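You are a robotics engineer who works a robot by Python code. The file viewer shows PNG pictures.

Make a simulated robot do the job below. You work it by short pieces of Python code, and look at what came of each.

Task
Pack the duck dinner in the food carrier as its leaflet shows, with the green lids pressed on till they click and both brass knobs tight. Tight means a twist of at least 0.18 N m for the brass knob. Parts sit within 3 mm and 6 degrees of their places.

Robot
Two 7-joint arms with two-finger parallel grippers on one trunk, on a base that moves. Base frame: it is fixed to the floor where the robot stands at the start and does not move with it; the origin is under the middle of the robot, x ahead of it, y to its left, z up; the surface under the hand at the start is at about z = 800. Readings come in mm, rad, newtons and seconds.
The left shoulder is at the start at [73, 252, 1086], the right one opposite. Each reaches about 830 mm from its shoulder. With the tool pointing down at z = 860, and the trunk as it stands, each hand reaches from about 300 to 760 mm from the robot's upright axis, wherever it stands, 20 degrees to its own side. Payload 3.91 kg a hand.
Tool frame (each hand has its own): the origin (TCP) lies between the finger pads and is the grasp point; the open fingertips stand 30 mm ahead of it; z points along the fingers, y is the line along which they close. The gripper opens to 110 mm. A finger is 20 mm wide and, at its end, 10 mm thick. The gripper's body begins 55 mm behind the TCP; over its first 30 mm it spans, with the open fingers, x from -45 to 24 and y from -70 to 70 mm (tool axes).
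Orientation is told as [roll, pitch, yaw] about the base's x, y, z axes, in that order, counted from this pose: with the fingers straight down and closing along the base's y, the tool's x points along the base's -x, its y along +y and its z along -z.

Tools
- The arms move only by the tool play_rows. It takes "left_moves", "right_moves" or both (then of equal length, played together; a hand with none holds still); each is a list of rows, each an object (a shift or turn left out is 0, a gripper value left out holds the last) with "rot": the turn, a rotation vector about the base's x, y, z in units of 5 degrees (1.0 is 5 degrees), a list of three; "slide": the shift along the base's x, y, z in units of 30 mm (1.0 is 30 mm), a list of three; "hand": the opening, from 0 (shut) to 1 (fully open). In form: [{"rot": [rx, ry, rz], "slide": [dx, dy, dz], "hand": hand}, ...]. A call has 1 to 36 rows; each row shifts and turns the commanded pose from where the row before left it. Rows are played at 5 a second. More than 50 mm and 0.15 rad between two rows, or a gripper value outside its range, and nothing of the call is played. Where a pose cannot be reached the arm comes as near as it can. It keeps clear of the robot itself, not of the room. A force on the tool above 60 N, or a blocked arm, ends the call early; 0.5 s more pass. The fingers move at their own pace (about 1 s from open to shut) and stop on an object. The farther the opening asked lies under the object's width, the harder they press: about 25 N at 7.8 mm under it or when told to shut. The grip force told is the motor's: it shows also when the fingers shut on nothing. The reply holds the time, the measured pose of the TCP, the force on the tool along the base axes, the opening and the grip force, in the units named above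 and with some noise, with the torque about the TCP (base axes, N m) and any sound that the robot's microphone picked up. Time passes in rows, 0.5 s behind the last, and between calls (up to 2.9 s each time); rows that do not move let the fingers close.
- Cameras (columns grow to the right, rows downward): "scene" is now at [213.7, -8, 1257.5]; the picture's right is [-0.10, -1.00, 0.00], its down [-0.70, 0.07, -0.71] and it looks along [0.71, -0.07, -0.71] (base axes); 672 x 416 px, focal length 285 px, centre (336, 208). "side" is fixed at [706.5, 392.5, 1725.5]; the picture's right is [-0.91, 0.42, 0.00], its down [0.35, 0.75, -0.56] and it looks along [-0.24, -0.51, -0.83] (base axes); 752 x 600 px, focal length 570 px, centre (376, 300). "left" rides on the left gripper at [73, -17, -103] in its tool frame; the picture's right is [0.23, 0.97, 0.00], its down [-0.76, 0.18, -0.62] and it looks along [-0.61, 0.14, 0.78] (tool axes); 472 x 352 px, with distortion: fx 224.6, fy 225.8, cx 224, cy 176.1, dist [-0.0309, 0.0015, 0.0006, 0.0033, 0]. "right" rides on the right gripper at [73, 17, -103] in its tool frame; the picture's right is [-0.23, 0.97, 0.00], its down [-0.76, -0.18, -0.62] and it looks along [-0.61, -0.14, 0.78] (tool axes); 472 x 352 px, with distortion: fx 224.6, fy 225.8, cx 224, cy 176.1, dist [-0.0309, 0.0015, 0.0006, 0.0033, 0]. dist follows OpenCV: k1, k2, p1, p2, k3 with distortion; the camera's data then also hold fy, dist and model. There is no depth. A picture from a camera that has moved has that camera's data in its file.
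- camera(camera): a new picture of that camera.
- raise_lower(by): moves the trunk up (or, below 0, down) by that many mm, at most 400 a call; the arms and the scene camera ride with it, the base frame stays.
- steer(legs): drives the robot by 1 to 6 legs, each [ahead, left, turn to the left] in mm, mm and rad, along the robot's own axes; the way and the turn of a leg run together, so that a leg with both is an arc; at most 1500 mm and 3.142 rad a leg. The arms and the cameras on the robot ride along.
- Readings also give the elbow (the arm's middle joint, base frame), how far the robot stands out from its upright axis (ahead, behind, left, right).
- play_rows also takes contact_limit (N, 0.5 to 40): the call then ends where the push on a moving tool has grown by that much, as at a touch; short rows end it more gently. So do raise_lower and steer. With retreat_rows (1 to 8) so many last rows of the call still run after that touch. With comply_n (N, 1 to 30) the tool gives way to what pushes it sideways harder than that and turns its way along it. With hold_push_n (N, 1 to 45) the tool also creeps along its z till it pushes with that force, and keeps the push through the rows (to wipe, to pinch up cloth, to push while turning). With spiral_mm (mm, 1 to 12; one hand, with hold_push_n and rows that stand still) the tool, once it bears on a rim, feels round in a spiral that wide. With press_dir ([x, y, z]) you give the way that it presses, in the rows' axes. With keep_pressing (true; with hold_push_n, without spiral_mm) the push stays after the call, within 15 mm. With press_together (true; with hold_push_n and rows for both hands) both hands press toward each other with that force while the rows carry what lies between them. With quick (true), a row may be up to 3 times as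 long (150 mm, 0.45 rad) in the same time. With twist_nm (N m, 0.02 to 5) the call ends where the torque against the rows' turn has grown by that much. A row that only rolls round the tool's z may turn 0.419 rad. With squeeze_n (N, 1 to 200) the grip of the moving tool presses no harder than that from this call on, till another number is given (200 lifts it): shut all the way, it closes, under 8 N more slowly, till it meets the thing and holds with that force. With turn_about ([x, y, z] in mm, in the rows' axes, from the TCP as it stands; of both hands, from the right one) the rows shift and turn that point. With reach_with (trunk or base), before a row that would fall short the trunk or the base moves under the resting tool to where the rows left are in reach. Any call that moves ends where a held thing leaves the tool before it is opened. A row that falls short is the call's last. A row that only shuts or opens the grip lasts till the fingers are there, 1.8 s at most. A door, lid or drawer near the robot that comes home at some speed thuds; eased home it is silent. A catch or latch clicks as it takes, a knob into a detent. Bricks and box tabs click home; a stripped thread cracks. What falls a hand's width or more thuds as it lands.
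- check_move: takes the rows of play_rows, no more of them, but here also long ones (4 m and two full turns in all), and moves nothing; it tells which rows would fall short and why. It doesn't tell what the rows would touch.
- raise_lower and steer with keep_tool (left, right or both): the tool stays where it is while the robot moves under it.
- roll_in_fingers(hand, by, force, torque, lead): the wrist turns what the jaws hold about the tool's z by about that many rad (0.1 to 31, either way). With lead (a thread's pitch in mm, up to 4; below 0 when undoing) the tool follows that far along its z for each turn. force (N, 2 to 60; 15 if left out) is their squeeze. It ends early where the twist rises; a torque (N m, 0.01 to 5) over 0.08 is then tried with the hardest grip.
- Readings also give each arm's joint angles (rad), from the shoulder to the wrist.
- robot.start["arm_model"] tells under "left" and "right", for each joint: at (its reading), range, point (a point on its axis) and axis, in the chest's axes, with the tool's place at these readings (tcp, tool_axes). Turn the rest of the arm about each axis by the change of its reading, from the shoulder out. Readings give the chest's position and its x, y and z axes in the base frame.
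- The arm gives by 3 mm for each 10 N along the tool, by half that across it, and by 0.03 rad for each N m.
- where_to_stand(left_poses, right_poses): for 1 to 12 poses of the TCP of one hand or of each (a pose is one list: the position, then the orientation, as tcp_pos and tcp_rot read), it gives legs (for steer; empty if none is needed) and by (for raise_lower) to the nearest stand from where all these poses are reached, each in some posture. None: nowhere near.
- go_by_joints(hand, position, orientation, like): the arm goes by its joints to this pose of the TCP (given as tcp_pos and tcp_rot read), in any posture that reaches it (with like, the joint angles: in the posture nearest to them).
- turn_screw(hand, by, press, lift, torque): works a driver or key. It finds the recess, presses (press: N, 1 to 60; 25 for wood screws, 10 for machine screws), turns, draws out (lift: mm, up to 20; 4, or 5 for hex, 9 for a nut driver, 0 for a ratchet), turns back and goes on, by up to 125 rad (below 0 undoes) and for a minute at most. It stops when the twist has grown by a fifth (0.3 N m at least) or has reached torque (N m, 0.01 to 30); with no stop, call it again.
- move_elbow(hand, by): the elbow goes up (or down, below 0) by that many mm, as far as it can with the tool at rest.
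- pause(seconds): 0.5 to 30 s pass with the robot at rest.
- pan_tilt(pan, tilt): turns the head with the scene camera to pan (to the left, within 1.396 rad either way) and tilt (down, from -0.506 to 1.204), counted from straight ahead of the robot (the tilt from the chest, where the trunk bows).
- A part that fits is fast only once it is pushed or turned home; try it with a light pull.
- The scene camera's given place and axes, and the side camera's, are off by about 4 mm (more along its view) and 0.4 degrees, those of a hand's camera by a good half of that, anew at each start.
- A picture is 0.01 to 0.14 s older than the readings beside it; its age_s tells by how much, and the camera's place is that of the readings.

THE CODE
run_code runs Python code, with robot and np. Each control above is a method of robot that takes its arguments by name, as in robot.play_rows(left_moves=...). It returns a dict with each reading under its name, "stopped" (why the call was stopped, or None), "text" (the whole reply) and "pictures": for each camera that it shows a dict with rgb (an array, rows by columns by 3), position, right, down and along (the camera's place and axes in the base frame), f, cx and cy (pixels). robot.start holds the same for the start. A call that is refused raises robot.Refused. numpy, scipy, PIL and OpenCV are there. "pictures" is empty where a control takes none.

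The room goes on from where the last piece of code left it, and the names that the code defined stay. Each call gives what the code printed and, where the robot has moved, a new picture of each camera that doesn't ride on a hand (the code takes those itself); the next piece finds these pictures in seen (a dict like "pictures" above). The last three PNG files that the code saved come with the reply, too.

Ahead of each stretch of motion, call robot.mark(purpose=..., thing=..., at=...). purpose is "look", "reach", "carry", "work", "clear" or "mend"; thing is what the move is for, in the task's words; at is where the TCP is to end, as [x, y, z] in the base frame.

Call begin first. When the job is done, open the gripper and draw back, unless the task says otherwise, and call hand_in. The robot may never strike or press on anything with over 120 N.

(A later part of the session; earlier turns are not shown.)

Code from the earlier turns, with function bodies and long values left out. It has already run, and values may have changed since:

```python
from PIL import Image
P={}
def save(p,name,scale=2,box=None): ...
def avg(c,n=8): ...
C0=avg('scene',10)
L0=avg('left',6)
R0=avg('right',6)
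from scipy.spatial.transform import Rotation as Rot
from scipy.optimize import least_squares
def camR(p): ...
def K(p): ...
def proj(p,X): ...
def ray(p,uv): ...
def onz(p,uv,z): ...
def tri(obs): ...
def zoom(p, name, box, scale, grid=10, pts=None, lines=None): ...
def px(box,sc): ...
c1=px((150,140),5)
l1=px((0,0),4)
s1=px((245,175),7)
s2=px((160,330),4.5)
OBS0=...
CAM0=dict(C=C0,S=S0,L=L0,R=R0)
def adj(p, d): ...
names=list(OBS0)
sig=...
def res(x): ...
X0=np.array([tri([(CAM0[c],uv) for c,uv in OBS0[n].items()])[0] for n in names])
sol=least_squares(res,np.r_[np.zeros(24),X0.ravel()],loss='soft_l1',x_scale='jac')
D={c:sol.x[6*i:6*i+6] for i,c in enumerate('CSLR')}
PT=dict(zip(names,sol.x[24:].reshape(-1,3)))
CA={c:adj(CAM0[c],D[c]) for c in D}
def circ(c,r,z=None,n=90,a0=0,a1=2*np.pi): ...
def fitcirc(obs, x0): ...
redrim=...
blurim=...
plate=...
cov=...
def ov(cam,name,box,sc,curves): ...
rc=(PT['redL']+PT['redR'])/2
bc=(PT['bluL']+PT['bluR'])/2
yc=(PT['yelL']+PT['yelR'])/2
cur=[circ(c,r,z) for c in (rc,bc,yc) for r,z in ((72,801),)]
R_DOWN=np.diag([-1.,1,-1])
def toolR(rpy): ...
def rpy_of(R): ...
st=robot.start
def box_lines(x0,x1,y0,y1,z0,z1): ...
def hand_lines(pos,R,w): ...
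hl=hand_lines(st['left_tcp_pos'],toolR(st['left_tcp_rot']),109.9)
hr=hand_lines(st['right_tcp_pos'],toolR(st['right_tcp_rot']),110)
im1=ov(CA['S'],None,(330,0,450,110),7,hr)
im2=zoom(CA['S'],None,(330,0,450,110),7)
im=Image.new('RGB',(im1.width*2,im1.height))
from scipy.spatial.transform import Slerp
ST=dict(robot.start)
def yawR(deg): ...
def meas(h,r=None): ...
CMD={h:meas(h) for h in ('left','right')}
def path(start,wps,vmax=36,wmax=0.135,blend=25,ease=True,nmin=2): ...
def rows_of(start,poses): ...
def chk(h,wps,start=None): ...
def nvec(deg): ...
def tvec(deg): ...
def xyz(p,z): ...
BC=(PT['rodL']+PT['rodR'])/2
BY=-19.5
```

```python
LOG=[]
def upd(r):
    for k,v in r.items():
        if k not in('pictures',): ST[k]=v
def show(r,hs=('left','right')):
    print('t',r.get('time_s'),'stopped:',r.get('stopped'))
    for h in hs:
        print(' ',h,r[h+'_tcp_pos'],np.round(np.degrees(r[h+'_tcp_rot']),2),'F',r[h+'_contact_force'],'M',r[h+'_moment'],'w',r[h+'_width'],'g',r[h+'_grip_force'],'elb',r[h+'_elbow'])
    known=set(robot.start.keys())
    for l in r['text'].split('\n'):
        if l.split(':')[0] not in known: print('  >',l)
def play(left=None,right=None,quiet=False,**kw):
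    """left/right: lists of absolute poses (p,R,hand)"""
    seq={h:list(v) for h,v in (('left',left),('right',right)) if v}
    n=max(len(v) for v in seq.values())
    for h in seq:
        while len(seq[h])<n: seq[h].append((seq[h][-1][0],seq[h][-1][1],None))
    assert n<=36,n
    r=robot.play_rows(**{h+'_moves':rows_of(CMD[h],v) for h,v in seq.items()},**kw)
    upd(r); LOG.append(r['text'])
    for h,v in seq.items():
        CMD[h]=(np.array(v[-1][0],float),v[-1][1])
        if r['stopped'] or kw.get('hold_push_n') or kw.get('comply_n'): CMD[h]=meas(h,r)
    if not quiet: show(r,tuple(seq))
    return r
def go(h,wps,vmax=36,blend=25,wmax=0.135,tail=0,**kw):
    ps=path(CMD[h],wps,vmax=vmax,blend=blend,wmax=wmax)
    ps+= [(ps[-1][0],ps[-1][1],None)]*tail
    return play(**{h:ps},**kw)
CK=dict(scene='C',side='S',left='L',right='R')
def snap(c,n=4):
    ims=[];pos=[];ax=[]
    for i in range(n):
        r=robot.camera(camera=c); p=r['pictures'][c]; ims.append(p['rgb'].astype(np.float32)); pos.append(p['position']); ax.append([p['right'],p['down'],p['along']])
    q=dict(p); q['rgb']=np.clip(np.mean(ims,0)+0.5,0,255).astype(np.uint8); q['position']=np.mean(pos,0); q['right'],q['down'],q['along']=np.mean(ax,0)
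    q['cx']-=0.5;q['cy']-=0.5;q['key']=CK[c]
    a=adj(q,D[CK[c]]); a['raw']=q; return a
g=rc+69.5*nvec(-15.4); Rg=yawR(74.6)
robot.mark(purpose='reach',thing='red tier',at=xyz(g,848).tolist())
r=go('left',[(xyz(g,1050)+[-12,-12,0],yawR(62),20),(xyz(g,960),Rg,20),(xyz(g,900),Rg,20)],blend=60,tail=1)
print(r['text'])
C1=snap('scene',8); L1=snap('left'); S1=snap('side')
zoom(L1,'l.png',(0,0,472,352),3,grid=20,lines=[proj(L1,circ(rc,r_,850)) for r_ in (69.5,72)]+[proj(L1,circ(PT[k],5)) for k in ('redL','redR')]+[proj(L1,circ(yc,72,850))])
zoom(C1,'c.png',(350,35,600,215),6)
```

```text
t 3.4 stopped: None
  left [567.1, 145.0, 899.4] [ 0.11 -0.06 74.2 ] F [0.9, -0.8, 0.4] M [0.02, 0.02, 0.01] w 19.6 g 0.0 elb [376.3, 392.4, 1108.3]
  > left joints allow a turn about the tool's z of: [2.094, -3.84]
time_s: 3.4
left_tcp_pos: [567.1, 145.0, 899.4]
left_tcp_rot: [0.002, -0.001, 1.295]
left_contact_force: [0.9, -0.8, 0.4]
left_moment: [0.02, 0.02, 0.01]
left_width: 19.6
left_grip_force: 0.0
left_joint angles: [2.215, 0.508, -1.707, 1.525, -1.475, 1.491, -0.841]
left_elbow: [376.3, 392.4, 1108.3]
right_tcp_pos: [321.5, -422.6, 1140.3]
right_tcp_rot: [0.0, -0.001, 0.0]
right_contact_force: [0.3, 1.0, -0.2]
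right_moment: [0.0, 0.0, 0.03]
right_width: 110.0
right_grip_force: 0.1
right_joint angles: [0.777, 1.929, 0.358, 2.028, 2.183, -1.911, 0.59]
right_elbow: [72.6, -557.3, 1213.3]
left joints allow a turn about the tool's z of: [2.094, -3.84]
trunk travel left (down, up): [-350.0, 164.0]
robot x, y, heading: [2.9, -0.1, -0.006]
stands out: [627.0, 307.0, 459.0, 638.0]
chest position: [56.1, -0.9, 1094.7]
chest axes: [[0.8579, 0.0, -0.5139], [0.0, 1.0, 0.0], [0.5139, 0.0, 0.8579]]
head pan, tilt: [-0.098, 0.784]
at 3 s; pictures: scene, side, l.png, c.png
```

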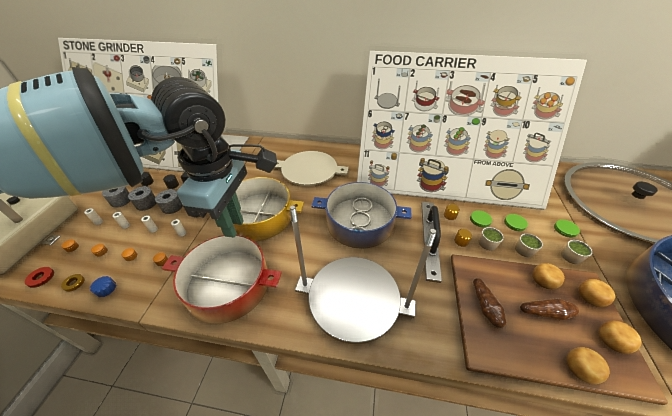

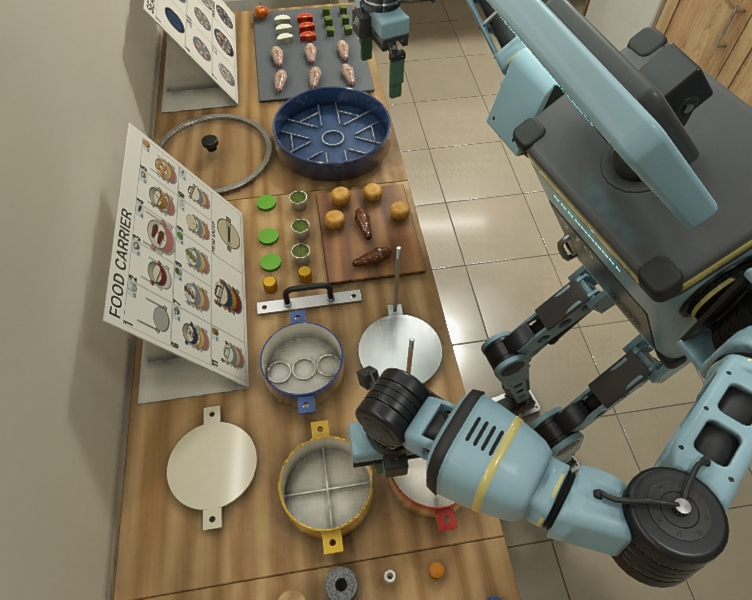

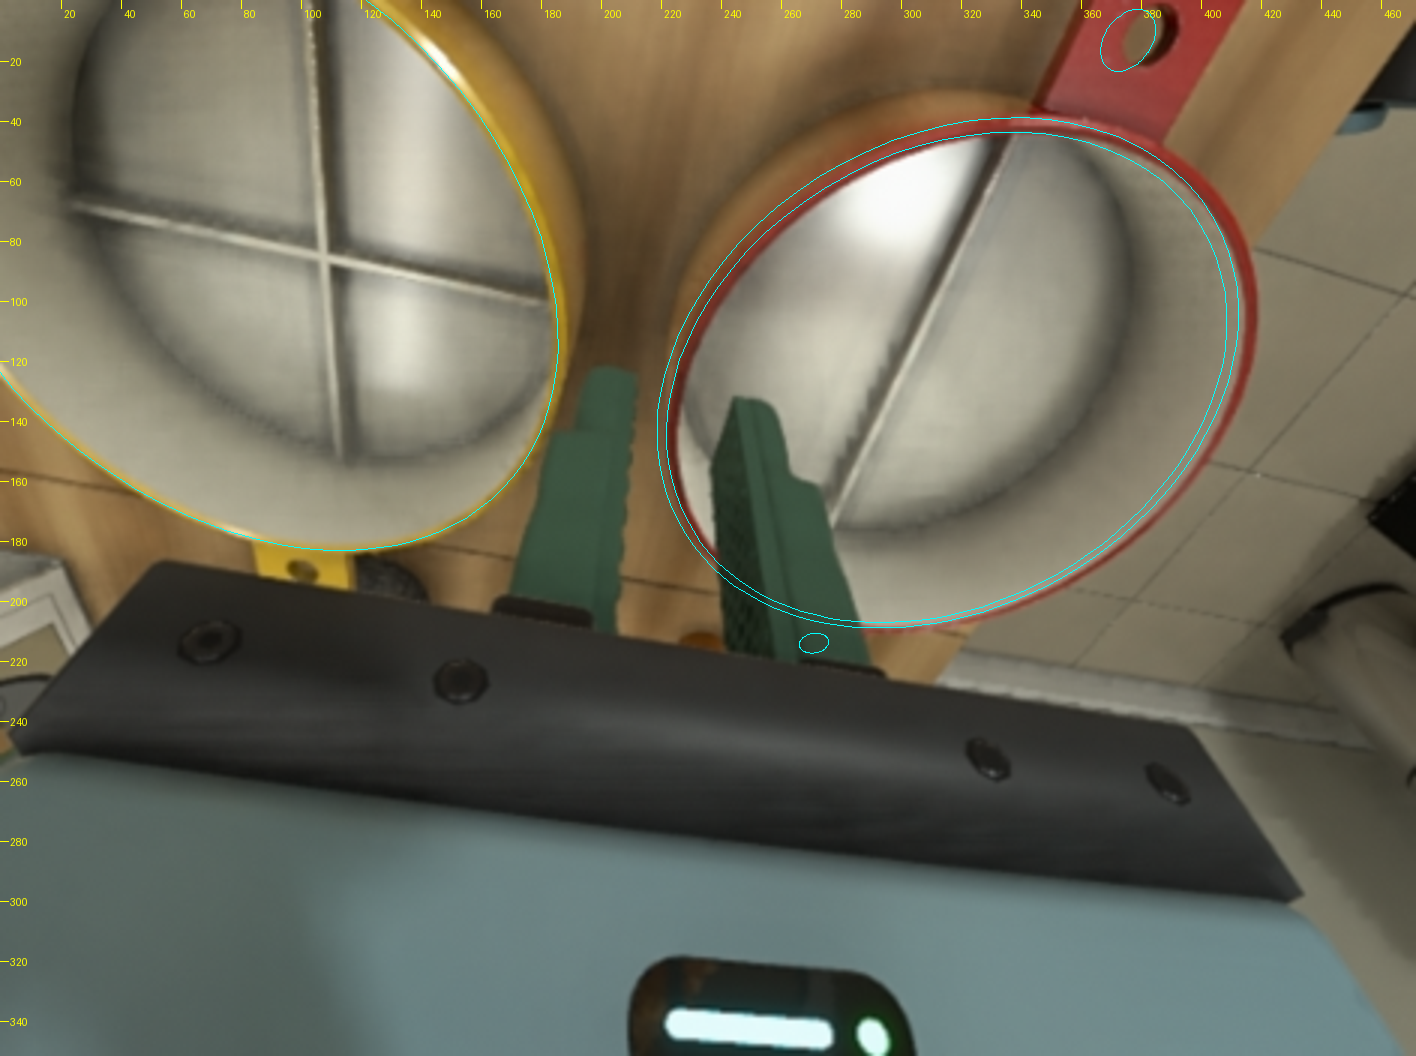

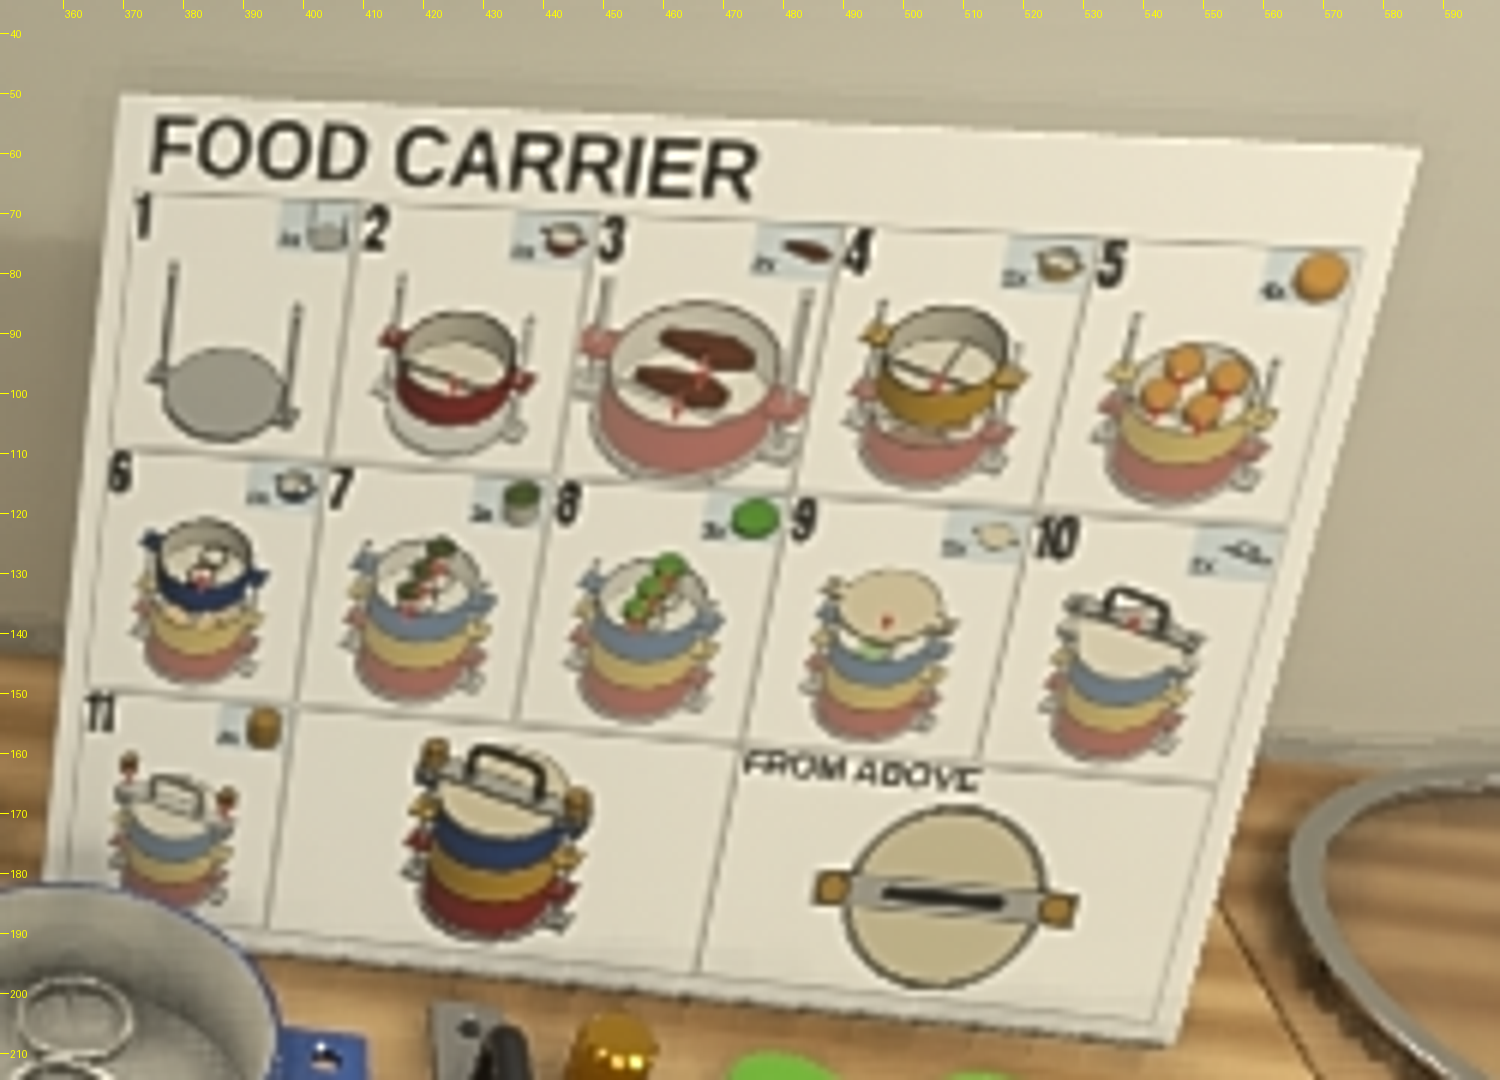

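```python
AM=robot.start['arm_model']
def chest(r=None):
    r=r or ST; A=np.array(r['chest axes'],float).T; u,s,vt=np.linalg.svd(A); return np.array(r['chest position'],float),u@vt
def fk(h,q,ch=None):
    m=AM[h]; cp,cR=ch or chest(); R=np.eye(3); t=np.zeros(3); pts=[]
    for i in range(7):
        p=np.array(m['point'][i]); a=np.array(m['axis'][i]); a=a/np.linalg.norm(a)
        pts.append(R@p+t)
        Ri=Rot.from_rotvec(a*(q[i]-m['at'][i])).as_matrix(); t=t+R@(p-Ri@p); R=R@Ri
    tcp=R@np.array(m['tcp'])+t; TR=R@np.array(m['tool_axes']).T
    return cp+cR@tcp,cR@TR,np.array(pts)@cR.T+cp
p,R,pts=fk('left',ST['left_joint angles']); print(p,np.degrees(rpy_of(R)));print(pts)
def ik(h,p,R,q0,ez=None,ch=None):
    lo,hi=np.array(AM[h]['range']).T
    def f(q):
        a,B,pts=fk(h,q,ch); r=list(a-p)+list(200*Rot.from_matrix(B@R.T).as_rotvec())+list(0.5*(q-q0))
        if ez is not None: r.append(0.05*(pts[3][2]-ez))
        return r
    s=least_squares(f,np.clip(q0,lo+1e-3,hi-1e-3),bounds=(lo,hi)); return s.x,np.linalg.norm(s.fun[:6])
def seg_clear(pts,X):
    a,b=pts[5],pts[3]; u=(b-a)/np.linalg.norm(b-a); s=(X-a)@u; return s,np.linalg.norm(X-a-s*u)
q0=np.array(ST['left_joint angles'])
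for side in (1,-1):
    d=xyz(BC+side*70.8*nvec(BY),856)
    for ez in (None,1050,1100,1150,1200,1250):
        q,e=ik('left',d,yawR(70.5),q0,ez); pts=fk('left',q)[2]
        print(side,ez,round(e,1),q,pts[3],np.round(seg_clear(pts,PT['rodL'])))
p,R,pts=fk('left',q0)
a,b=pts[5],pts[3]; u=(b-a)/np.linalg.norm(b-a); e1=np.cross(u,[0,0,1]); e1/=np.linalg.norm(e1); e2=np.cross(u,e1)
ang=np.linspace(0,2*np.pi,40)
rings=[a+s*u+r_*(np.outer(np.cos(ang),e1)+np.outer(np.sin(ang),e2)) for s,r_ in ((0,40),(70,55),(100,60),(140,60),(200,45))]
ov(S1,'s.png',(330,330,752,600),3.2,rings); ov(C1,'c.png',(0,40,340,260),4,rings+hand_lines(*meas('left'),19.6)+[meas('left')[0]+l@meas('left')[1].T for l in box_lines(60,95,-32,-2,-125,-92)])
```

```text
[566.15 144.09 900.32] [ 0.05 -0.01 74.14]
[[  73.26  181.1  1084.42]
 [  73.26  251.1  1084.42]
 [ 159.95  299.68 1093.51]
 [ 377.25  387.03 1112.22]
 [ 454.97  320.   1107.09]
 [ 566.29  144.06 1090.36]
 [ 566.27  143.99 1035.34]]
1 None 0.0 [ 2.13 -0.05 -1.72  1.26 -1.51  1.44 -0.61] [ 404.41  206.37 1085.37] [105.  63.]
1 1050 0.0 [ 2.   -0.04 -1.54  1.26 -1.68  1.57 -0.62] [ 402.92  208.46 1050.28] [111.  51.]
1 1100 0.0 [ 2.18 -0.05 -1.79  1.26 -1.44  1.38 -0.62] [ 403.68  203.71 1099.88] [102.  68.]
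1 1150 0.0 [ 2.35 -0.12 -2.04  1.26 -1.16  1.19 -0.67] [ 394.43  185.58 1149.36] [89. 85.]
1 1200 0.0 [ 2.54 -0.25 -2.35  1.26 -0.76  0.98 -0.84] [ 369.75  146.9  1197.98] [ 71. 100.]
1 1250 0.1 [ 2.66 -0.39 -2.57  1.26 -0.4   0.88 -1.03] [ 344.16  110.18 1220.14] [ 57. 108.]
-1 None 0.0 [ 2.14  0.15 -1.72  1.91 -1.59  1.42 -0.16] [ 406.66  272.53 1091.25] [ 58. 108.]
-1 1050 0.0 [ 2.01  0.16 -1.59  1.91 -1.68  1.57 -0.17] [ 404.72  276.   1050.15] [ 65. 104.]
-1 1100 0.0 [ 2.17  0.15 -1.75  1.91 -1.57  1.39 -0.16] [ 406.45  271.13 1099.97] [ 56. 109.]
-1 1150 0.0 [ 2.34  0.11 -1.9   1.91 -1.45  1.21 -0.17] [ 400.88  258.29 1149.78] [ 44. 114.]
-1 1200 0.0 [ 2.5   0.03 -2.06  1.91 -1.3   1.02 -0.21] [ 386.6   235.96 1199.53] [ 28. 120.]
-1 1250 0.0 [ 2.69 -0.08 -2.22  1.91 -1.09  0.8  -0.32] [ 359.46  199.65 1249.06] [  4. 123.]
at 3 s; pictures: s.png, c.png
```

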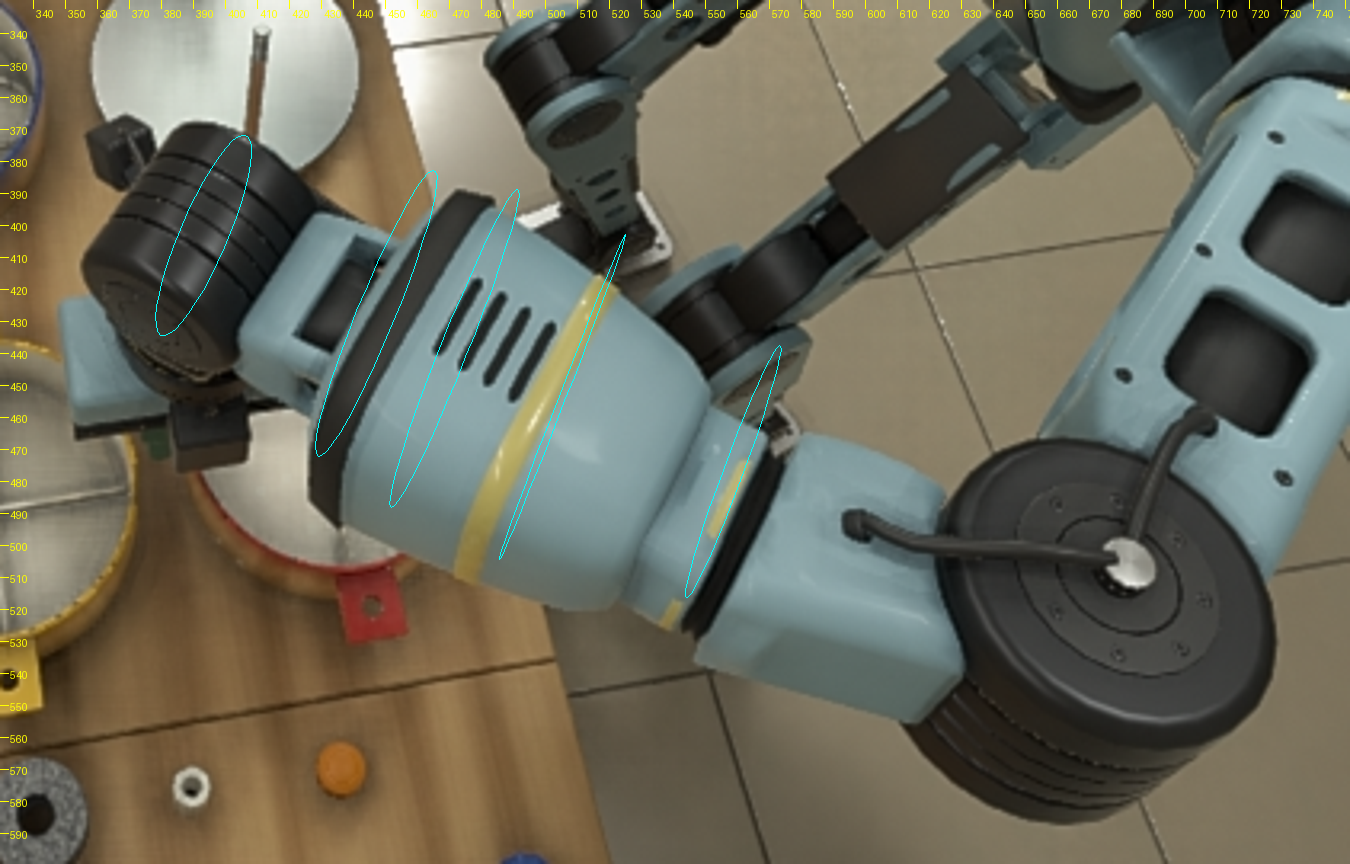

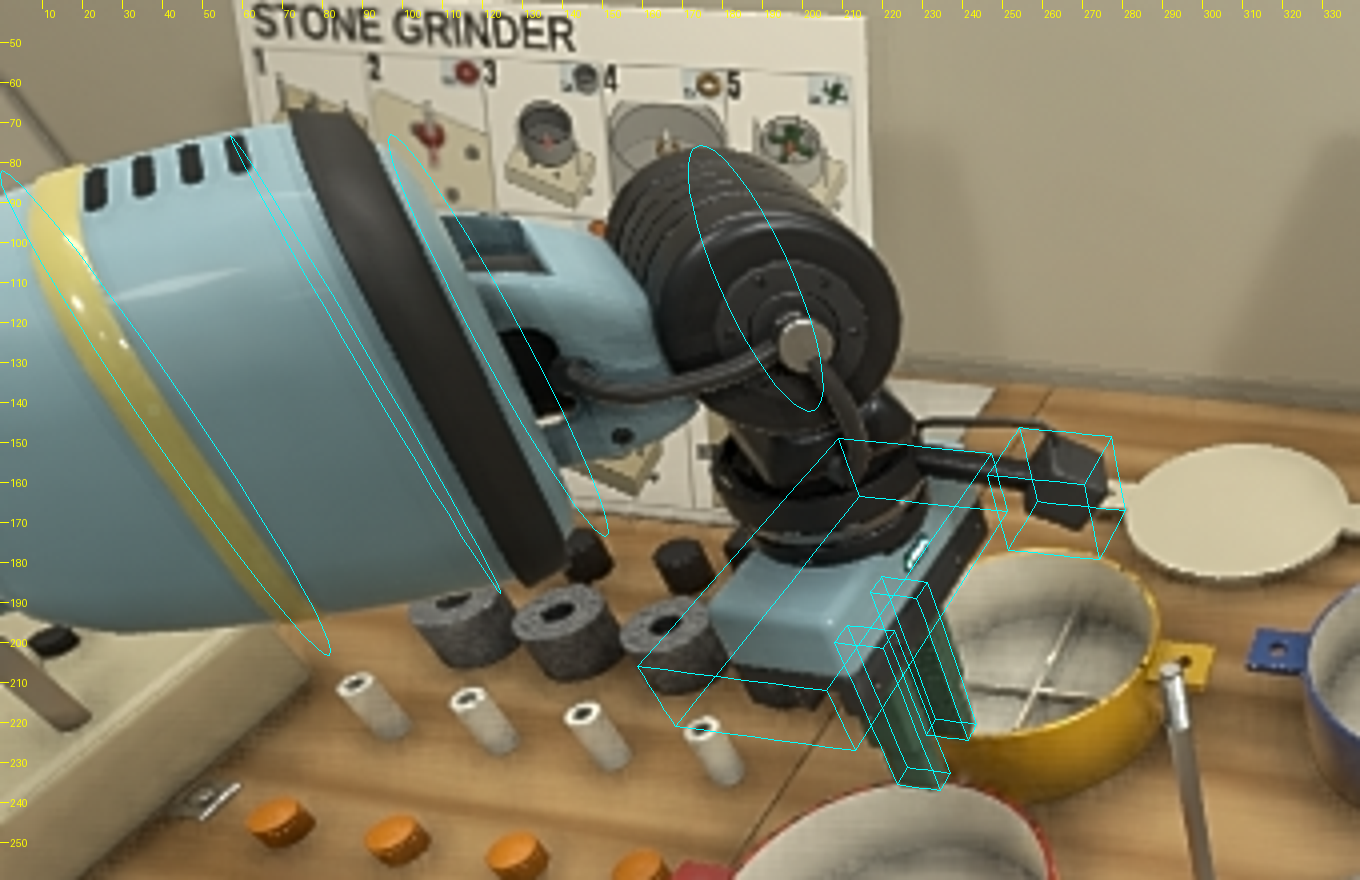

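```python
def cam_in_tool(p,pos,R): return (p['position']-pos)@R, camR(p)@R
print(cam_in_tool(L0,*meas('left',robot.start))); print(cam_in_tool(L1['raw'],*meas('left')))
print(cam_in_tool(R0,*meas('right',robot.start)))
def finger_lines(pos,R,w):
    L=box_lines(-10,10,w/2,w/2+10,8,30)+box_lines(-10,10,-w/2-10,-w/2,8,30)+box_lines(-10,10,w/2,w/2+14,-38,8)+box_lines(-10,10,-w/2-14,-w/2,-38,8)
    return [np.array(pos)+l@R.T for l in L]
ov(L1['raw'],'l.png',(150,105,310,235),9,finger_lines(*meas('left'),19.6))
ov(L0,'l2.png',(40,90,400,250),4,finger_lines(*meas('left',robot.start),109.9))
ov(R0,'r.png',(60,90,440,240),4,finger_lines(*meas('right',robot.start),110))
```

```text
(array([  71.83,  -16.86, -100.5 ]), array([[ 0.23,  0.97, -0.  ],
       [-0.76,  0.18, -0.62],
       [-0.61,  0.14,  0.78]]))
(array([  73.7 ,  -16.63, -102.71]), array([[ 0.23,  0.97, -0.  ],
       [-0.76,  0.18, -0.62],
       [-0.61,  0.14,  0.78]]))
(array([  73.3 ,   16.4 , -103.97]), array([[-0.23,  0.97,  0.  ],
       [-0.76, -0.18, -0.62],
       [-0.61, -0.14,  0.78]]))
at 3 s; pictures: l.png, l2.png, r.png
```

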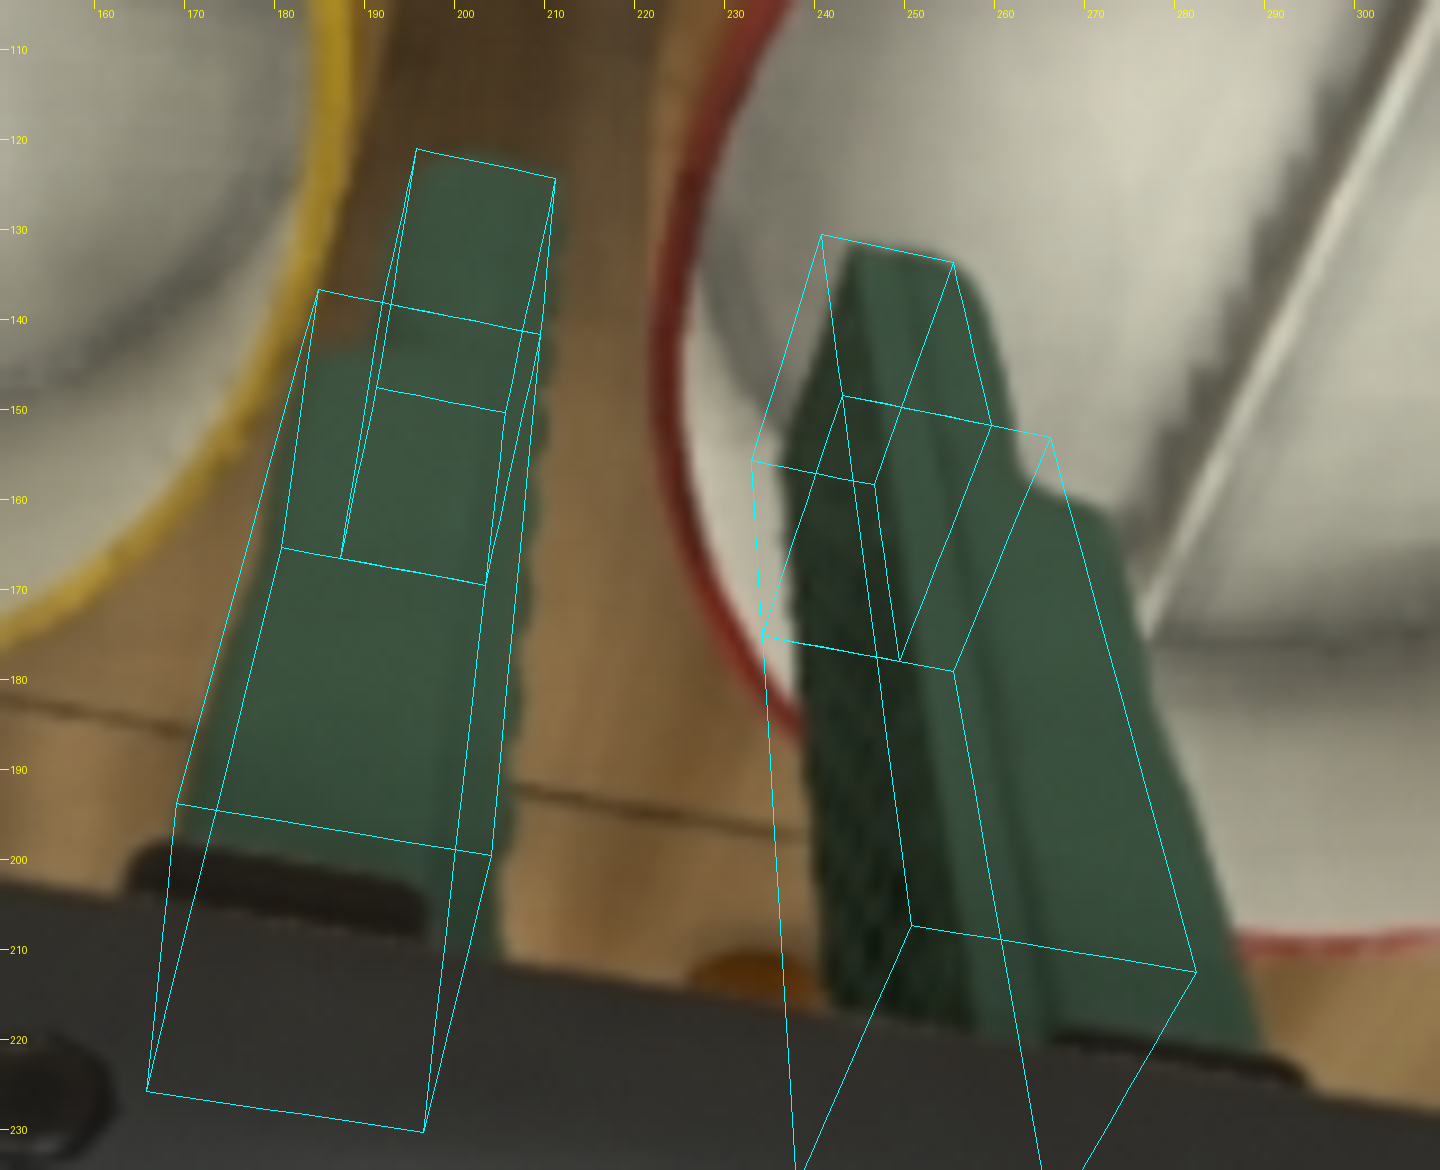

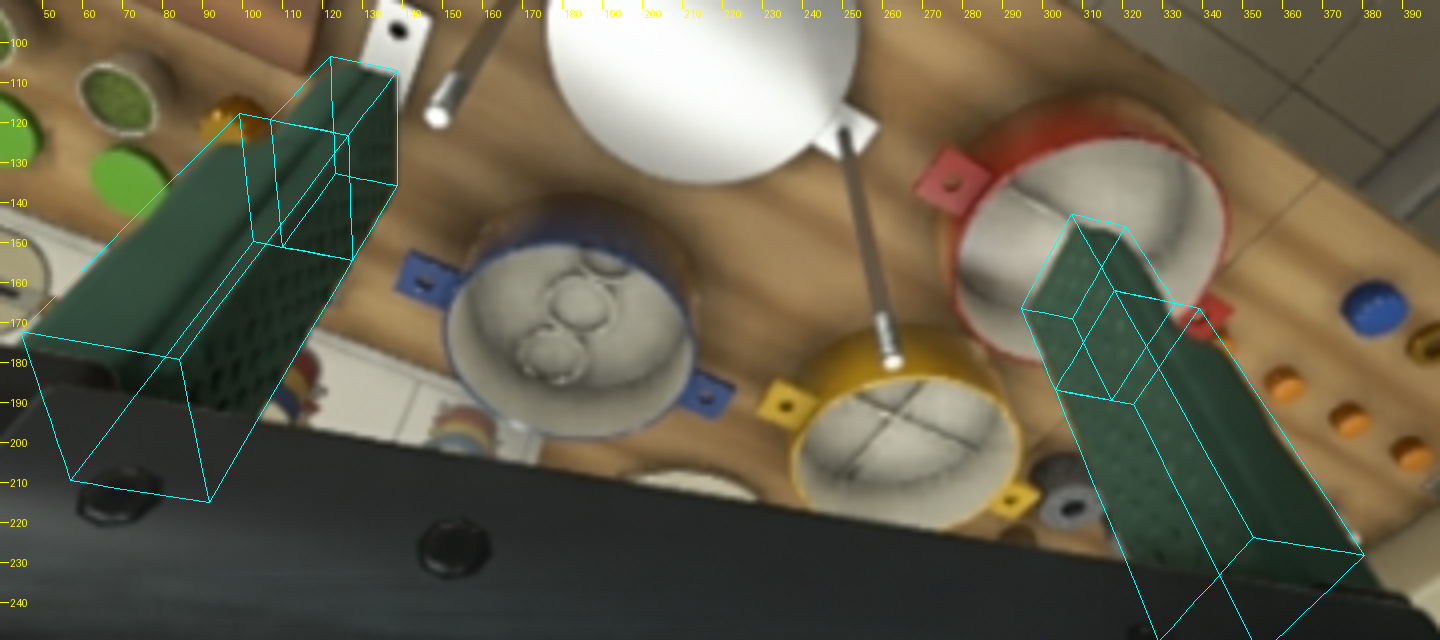

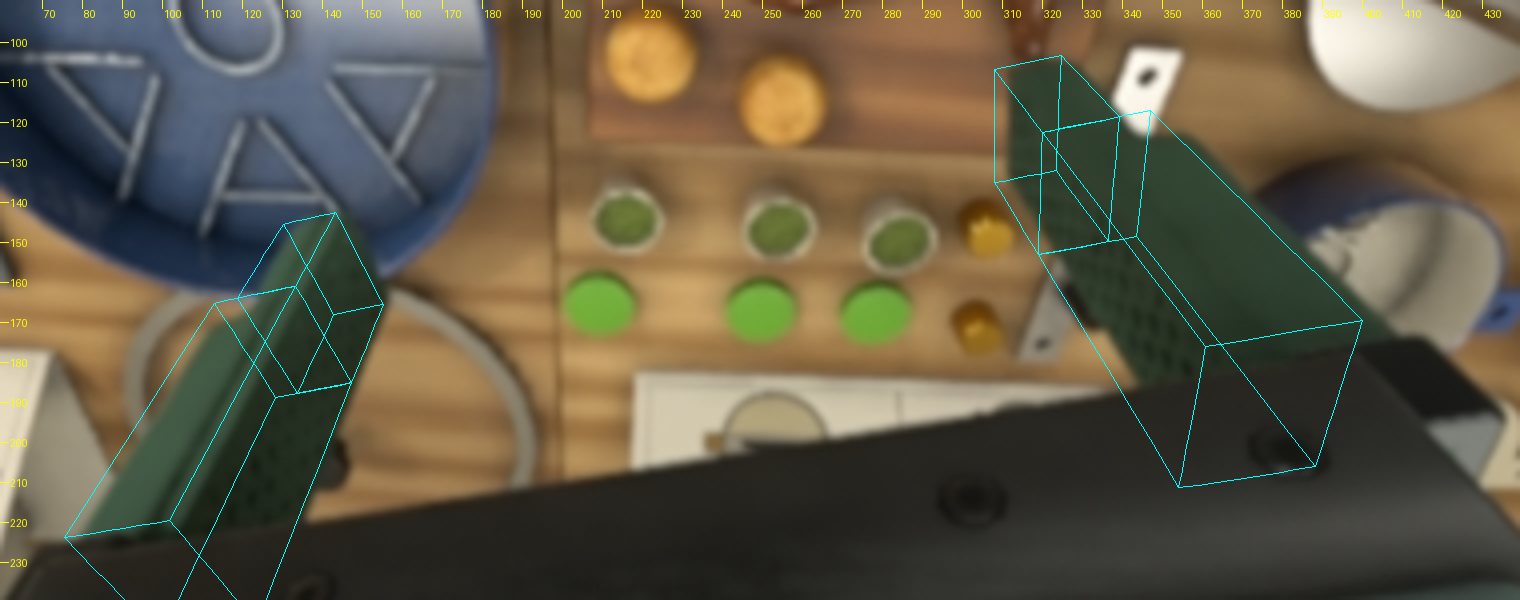

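```python
for c in ('left','right','scene'):
  for i in range(4):
    r=robot.camera(camera=c); p=r['pictures'][c]
    print(c,p['position'],p['along'],{k:r[k] for k in r if 'tcp' in k or k=='time_s'})
print(r['text']); print(r.keys())
print(P['left']['position'],L0['position'],P['right']['position'],R0['position'],C0['position'],C1['raw']['position'])
print(fk('right',ST['right_joint angles'])[0],fk('left',robot.start['left_joint angles'],chest(robot.start))[0],fk('right',robot.start['right_joint angles'],chest(robot.start))[0])
```

```text
left [ 563.2   69.4 1002. ] [ 0.03  0.62 -0.78] {}
left [ 563.2   69.4 1002. ] [ 0.03  0.62 -0.78] {}
left [ 563.2   69.4 1002. ] [ 0.03  0.62 -0.78] {}
left [ 563.2   69.4 1002. ] [ 0.03  0.62 -0.78] {}
right [ 248.1 -406.2 1244.2] [ 0.61 -0.14 -0.78] {}
right [ 248.1 -406.2 1244.2] [ 0.61 -0.14 -0.78] {}
right [ 248.1 -406.2 1244.2] [ 0.61 -0.14 -0.78] {}
right [ 248.1 -406.2 1244.2] [ 0.61 -0.14 -0.78] {}
scene [ 214.7   -7.9 1254.7] [ 0.7  -0.07 -0.71] {}
scene [ 214.7   -7.9 1254.7] [ 0.7  -0.07 -0.71] {}
scene [ 214.7   -7.9 1254.7] [ 0.7  -0.07 -0.71] {}
scene [ 214.7   -7.9 1254.7] [ 0.7  -0.07 -0.71] {}
taken
dict_keys(['stopped', 'text', 'taken', 'pictures'])
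[ 287.7  -77.  1248.1] [ 287.7  -77.  1248.1] [ 248.  -406.2 1244.2] [ 248.  -406.2 1244.2] [ 213.7   -8.  1257.5] [ 214.7   -7.9 1254.7]
[ 320.69 -424.   1142.74] [ 359.52  -59.77 1146.2 ] [ 320.3  -422.48 1141.37]
at 3 s; pictures: none, as the robot has not moved
```

```python
VIEWS={}
for k,p in CAM0.items(): p['key']=k; VIEWS[k+'0']=p
VIEWS['L1']=L1['raw']
OBS={n:{c+'0':uv for c,uv in o.items()} for n,o in OBS0.items()}
for n in ('boardFR','boardFL','boardNL','knobN','knobF'): OBS.pop(n)
l3=px((0,0),3)
OBS['redR']['L1']=l3(1151,35); OBS['yelX']['L1']=l3(325,260); OBS['yelL']['L1']=l3(303,571)
CIRC={'redrim':dict(x0=[498,163,850,71],obs={'C0':redrim[0][1],'S0':redrim[1][1],'L1':[l3(*q) for q in [(671,430),(690,330),(760,235),(880,160),(1010,128),(1130,140),(1215,195),(1251,290),(1235,395),(1160,510),(1030,598),(890,631),(700,540)]]}),
 'yelrim':dict(x0=[664,122,850,71],obs={'L1':[l3(*q) for q in [(385,10),(470,100),(535,220),(560,340),(540,440),(470,515),(350,549),(230,530),(110,465),(10,378)]],'C0':[c1(*q) for q in [(352,325),(410,245),(560,191),(670,230),(698,295),(640,380),(500,422),(400,400)]],'S0':[s2(*q) for q in [(536,705),(580,570),(670,492),(770,479),(890,540),(953,660),(925,790),(850,875),(740,903),(620,860)]]})}
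PAIRS=[('redL','redR','redrim'),('yelL','yelR','yelrim'),('bluL','bluR',None),('covL','covR',None),('hanF','hanN',None),('rodL','rodR',None),('rodLb','rodRb',None)]
def BA(verbose=True):
    global D,PT,DV,CR
    nm=list(OBS); vs=list(VIEWS); cn=list(CIRC)
    X0=[PT[n] if n in PT else tri([(adj(VIEWS[v],D[VIEWS[v]['key']]),uv) for v,uv in OBS[n].items()])[0] for n in nm]
    sv=np.array([.6,.6,.6,.001,.001,.001])
    def unpack(x):
        Dd={c:x[6*i:6*i+6] for i,c in enumerate('CSLR')}; o=24
        Dv={v:x[o+6*i:o+6*i+6] for i,v in enumerate(vs)}; o+=6*len(vs)
        X=dict(zip(nm,x[o:o+3*len(nm)].reshape(-1,3))); o+=3*len(nm)
        Cc=dict(zip(cn,x[o:].reshape(-1,4))); return Dd,Dv,X,Cc
    def f(x):
        Dd,Dv,X,Cc=unpack(x); r=[]
        for c in Dd: r+=list(Dd[c]/np.array(sig[c]))
        cs={}
        for v in vs:
            r+=list(Dv[v]/sv*(10 if v[0]=='S' else 1)); cs[v]=adj(VIEWS[v],Dd[VIEWS[v]['key']]+Dv[v])
            ns=[n for n in nm if v in OBS[n]]
            if ns: r+=list(((proj(cs[v],[X[n] for n in ns])-np.array([OBS[n][v] for n in ns]))/0.3).ravel())
        for c in cn:
            for v,uvs in CIRC[c]['obs'].items():
                Pp=onz(cs[v],np.array(uvs,float),Cc[c][2]); mm=np.linalg.norm(Pp-cs[v]['position'],axis=1)/cs[v]['f']
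                r+=list((np.hypot(Pp[:,0]-Cc[c][0],Pp[:,1]-Cc[c][1])-Cc[c][3])/mm/0.8)
        for a,b,c in PAIRS:
            r+=[(np.linalg.norm(X[a]-X[b])-174)/0.4,(X[a][2]-X[b][2])/0.3]
            if c: r+=list(((X[a]+X[b])[:2]/2-Cc[c][:2])/0.2)
        r+=list((X['rodL']-X['rodLb'])[:2]/0.3)+list((X['rodR']-X['rodRb'])[:2]/0.3)
        r+=[(X['redL'][2]-X['yelL'][2])/0.2,(X['redR'][2]-X['bluR'][2])/0.2]
        return np.array(r)
    x0=np.r_[np.concatenate([D[c] for c in 'CSLR']),np.zeros(6*len(vs)),np.ravel(X0),np.ravel([CIRC[c]['x0'] for c in cn])]
    s=least_squares(f,x0,loss='soft_l1',x_scale='jac',max_nfev=30)
    D,DV,X,CR=unpack(s.x); PT.update(X)
    if verbose:
        for c in D: print(c,D[c][:3],np.degrees(D[c][3:]))
        for v in vs: print(v,DV[v][:3],np.degrees(DV[v][3:]))
        for n in nm:
            e={v:np.round(proj(VW(v),PT[n])[0]-uv,1).tolist() for v,uv in OBS[n].items()}
            print(n,PT[n],{v:x for v,x in e.items() if np.abs(x).max()>0.45})
        print(CR)
        for a,b,c in PAIRS:
            d=PT[a]-PT[b]; print(a,round(np.linalg.norm(d),1),(PT[a]+PT[b])/2,round(np.degrees(np.arctan2(-d[0],d[1])),2))
def VW(v): return adj(VIEWS[v],D[VIEWS[v]['key']]+DV[v])
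BA()
ov(VW('L1'),'l.png',(150,105,310,235),9,finger_lines(*meas('left'),19.6))
```

```text
C [-1.58  3.17  0.21] [ 0.33 -0.21  0.57]
S [-0.1  -2.17  3.96] [ 0.12  0.13 -0.11]
L [-0.96 -0.77  0.23] [-0.18  0.08 -0.14]
R [-0.96  0.9  -2.76] [-0.08 -0.06  0.  ]
C0 [-0.09  0.13  0.  ] [ 0.01 -0.01  0.01]
S0 [-0. -0.  0.] [ 0.  0. -0.]
L0 [ 0.16  0.04 -0.34] [-0.01  0.03 -0.01]
R0 [-0.15  0.14 -0.12] [-0.01 -0.01  0.  ]
L1 [-0.35 -0.17  0.37] [-0.01 -0.02 -0.  ]
redL [521.42 245.62 846.59] {}
redR [474.65  78.01 846.65] {}
yelL [686.32 204.6  846.55] {}
yelR [639.55  37.23 846.64] {}
bluL [644.59 -11.28 846.49] {}
bluR [ 597.67 -178.68  846.61] {}
covL [840.14  89.86 813.2 ] {}
covR [794.25 -77.87 813.2 ] {}
hanN [ 476.39 -204.95  808.65] {}
hanF [ 643.89 -251.53  808.66] {}
rodL [476.81  25.41 997.97] {}
rodR [ 418.71 -138.65  998.11] {}
rodLb [476.78  25.44 811.49] {}
rodRb [ 418.72 -138.68  811.43] {}
cup1 [ 534.28 -337.61  828.97] {}
cup2 [ 511.09 -401.06  828.54] {}
cup3 [ 486.78 -479.83  829.22] {}
lid1 [ 596.45 -352.15  809.16] {}
lid2 [ 578.65 -419.67  809.3 ] {}
lid3 [ 551.19 -513.53  809.71] {}
yelX [662.7  121.08 811.5 ] {'L0': [1.4, 1.2], 'L1': [0.1, -0.6]}
{'redrim': array([498.09, 161.88, 852.01,  70.85]), 'yelrim': array([662.92, 120.89, 851.73,  70.61])}
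redL 174.0 [498.04 161.81 846.62] -15.59
yelL 173.8 [662.93 120.91 846.59] -15.61
bluL 173.9 [621.13 -94.98 846.55] -15.66
covL 173.9 [817.19   6.   813.2 ] -15.3
hanF 173.8 [ 560.14 -228.24  808.65] -105.54
rodL 174.0 [447.76 -56.62 998.04] -19.5
rodLb 174.1 [447.75 -56.62 811.46] -19.48
at 3 s; pictures: l.png
```

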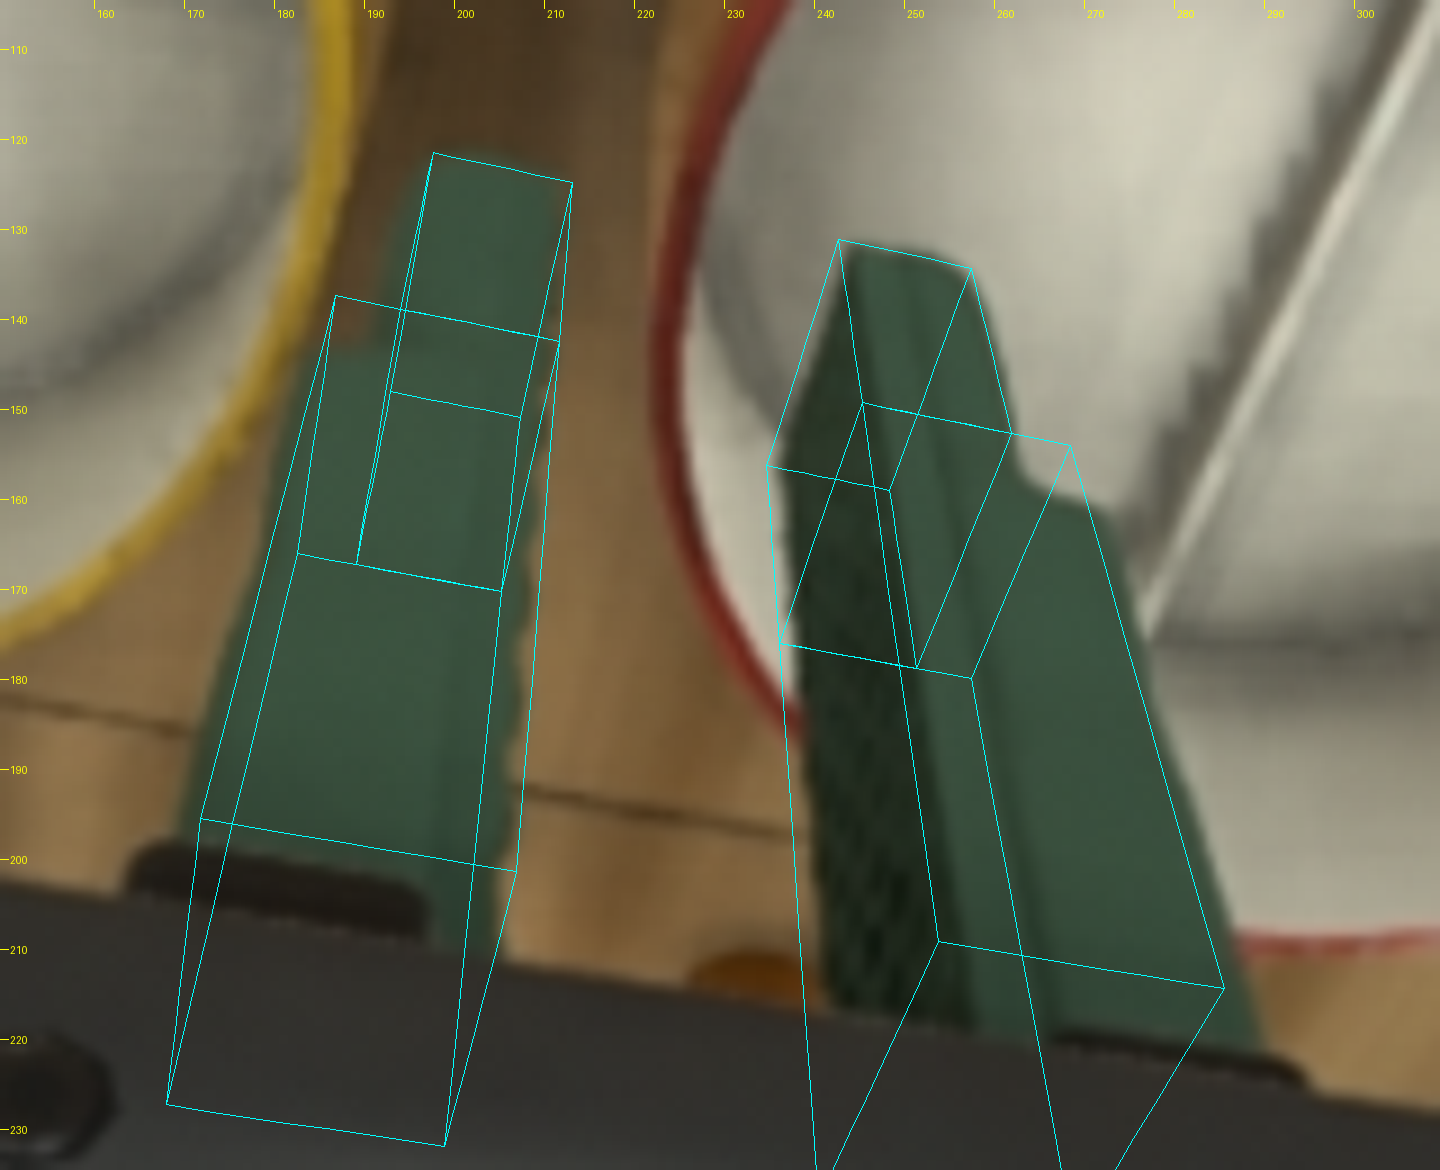

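```python
rc=(PT['redL']+PT['redR'])/2; BC=(PT['rodL']+PT['rodR'])/2; BY=-19.5
g=xyz(rc+70.8*nvec(-15.6),853); Rg=yawR(74.6)
robot.mark(purpose='reach',thing='red tier',at=g.tolist())
ps=path(CMD['left'],[(g,Rg,None)],vmax=18)
ps+=[(g,Rg,None),(g,Rg,0),(g,Rg,0)]
r=play(left=ps)
L2=snap('left')
zoom(L2,'l.png',(0,0,472,352),3,grid=20,lines=[proj(L2,circ(rc,r_,852)) for r_ in (69.5,72)]+[proj(L2,circ(PT[k],5)) for k in ('redL','redR')])
```

```text
t 5.5 stopped: None
  left [567.9, 142.9, 851.8] [ 0.   -0.06 74.43] F [0.1, -0.5, -0.5] M [-0.02, -0.01, 0.04] w 4.2 g 25.4 elb [382.4, 383.9, 1087.7]
  > left_mean force: [-0.44, -0.02, 0.12]
  > right_mean force: [-0.11, 0.0, -0.04]
  > left joints allow a turn about the tool's z of: [2.094, -3.84]
at 6 s; pictures: scene, side, l.png
```

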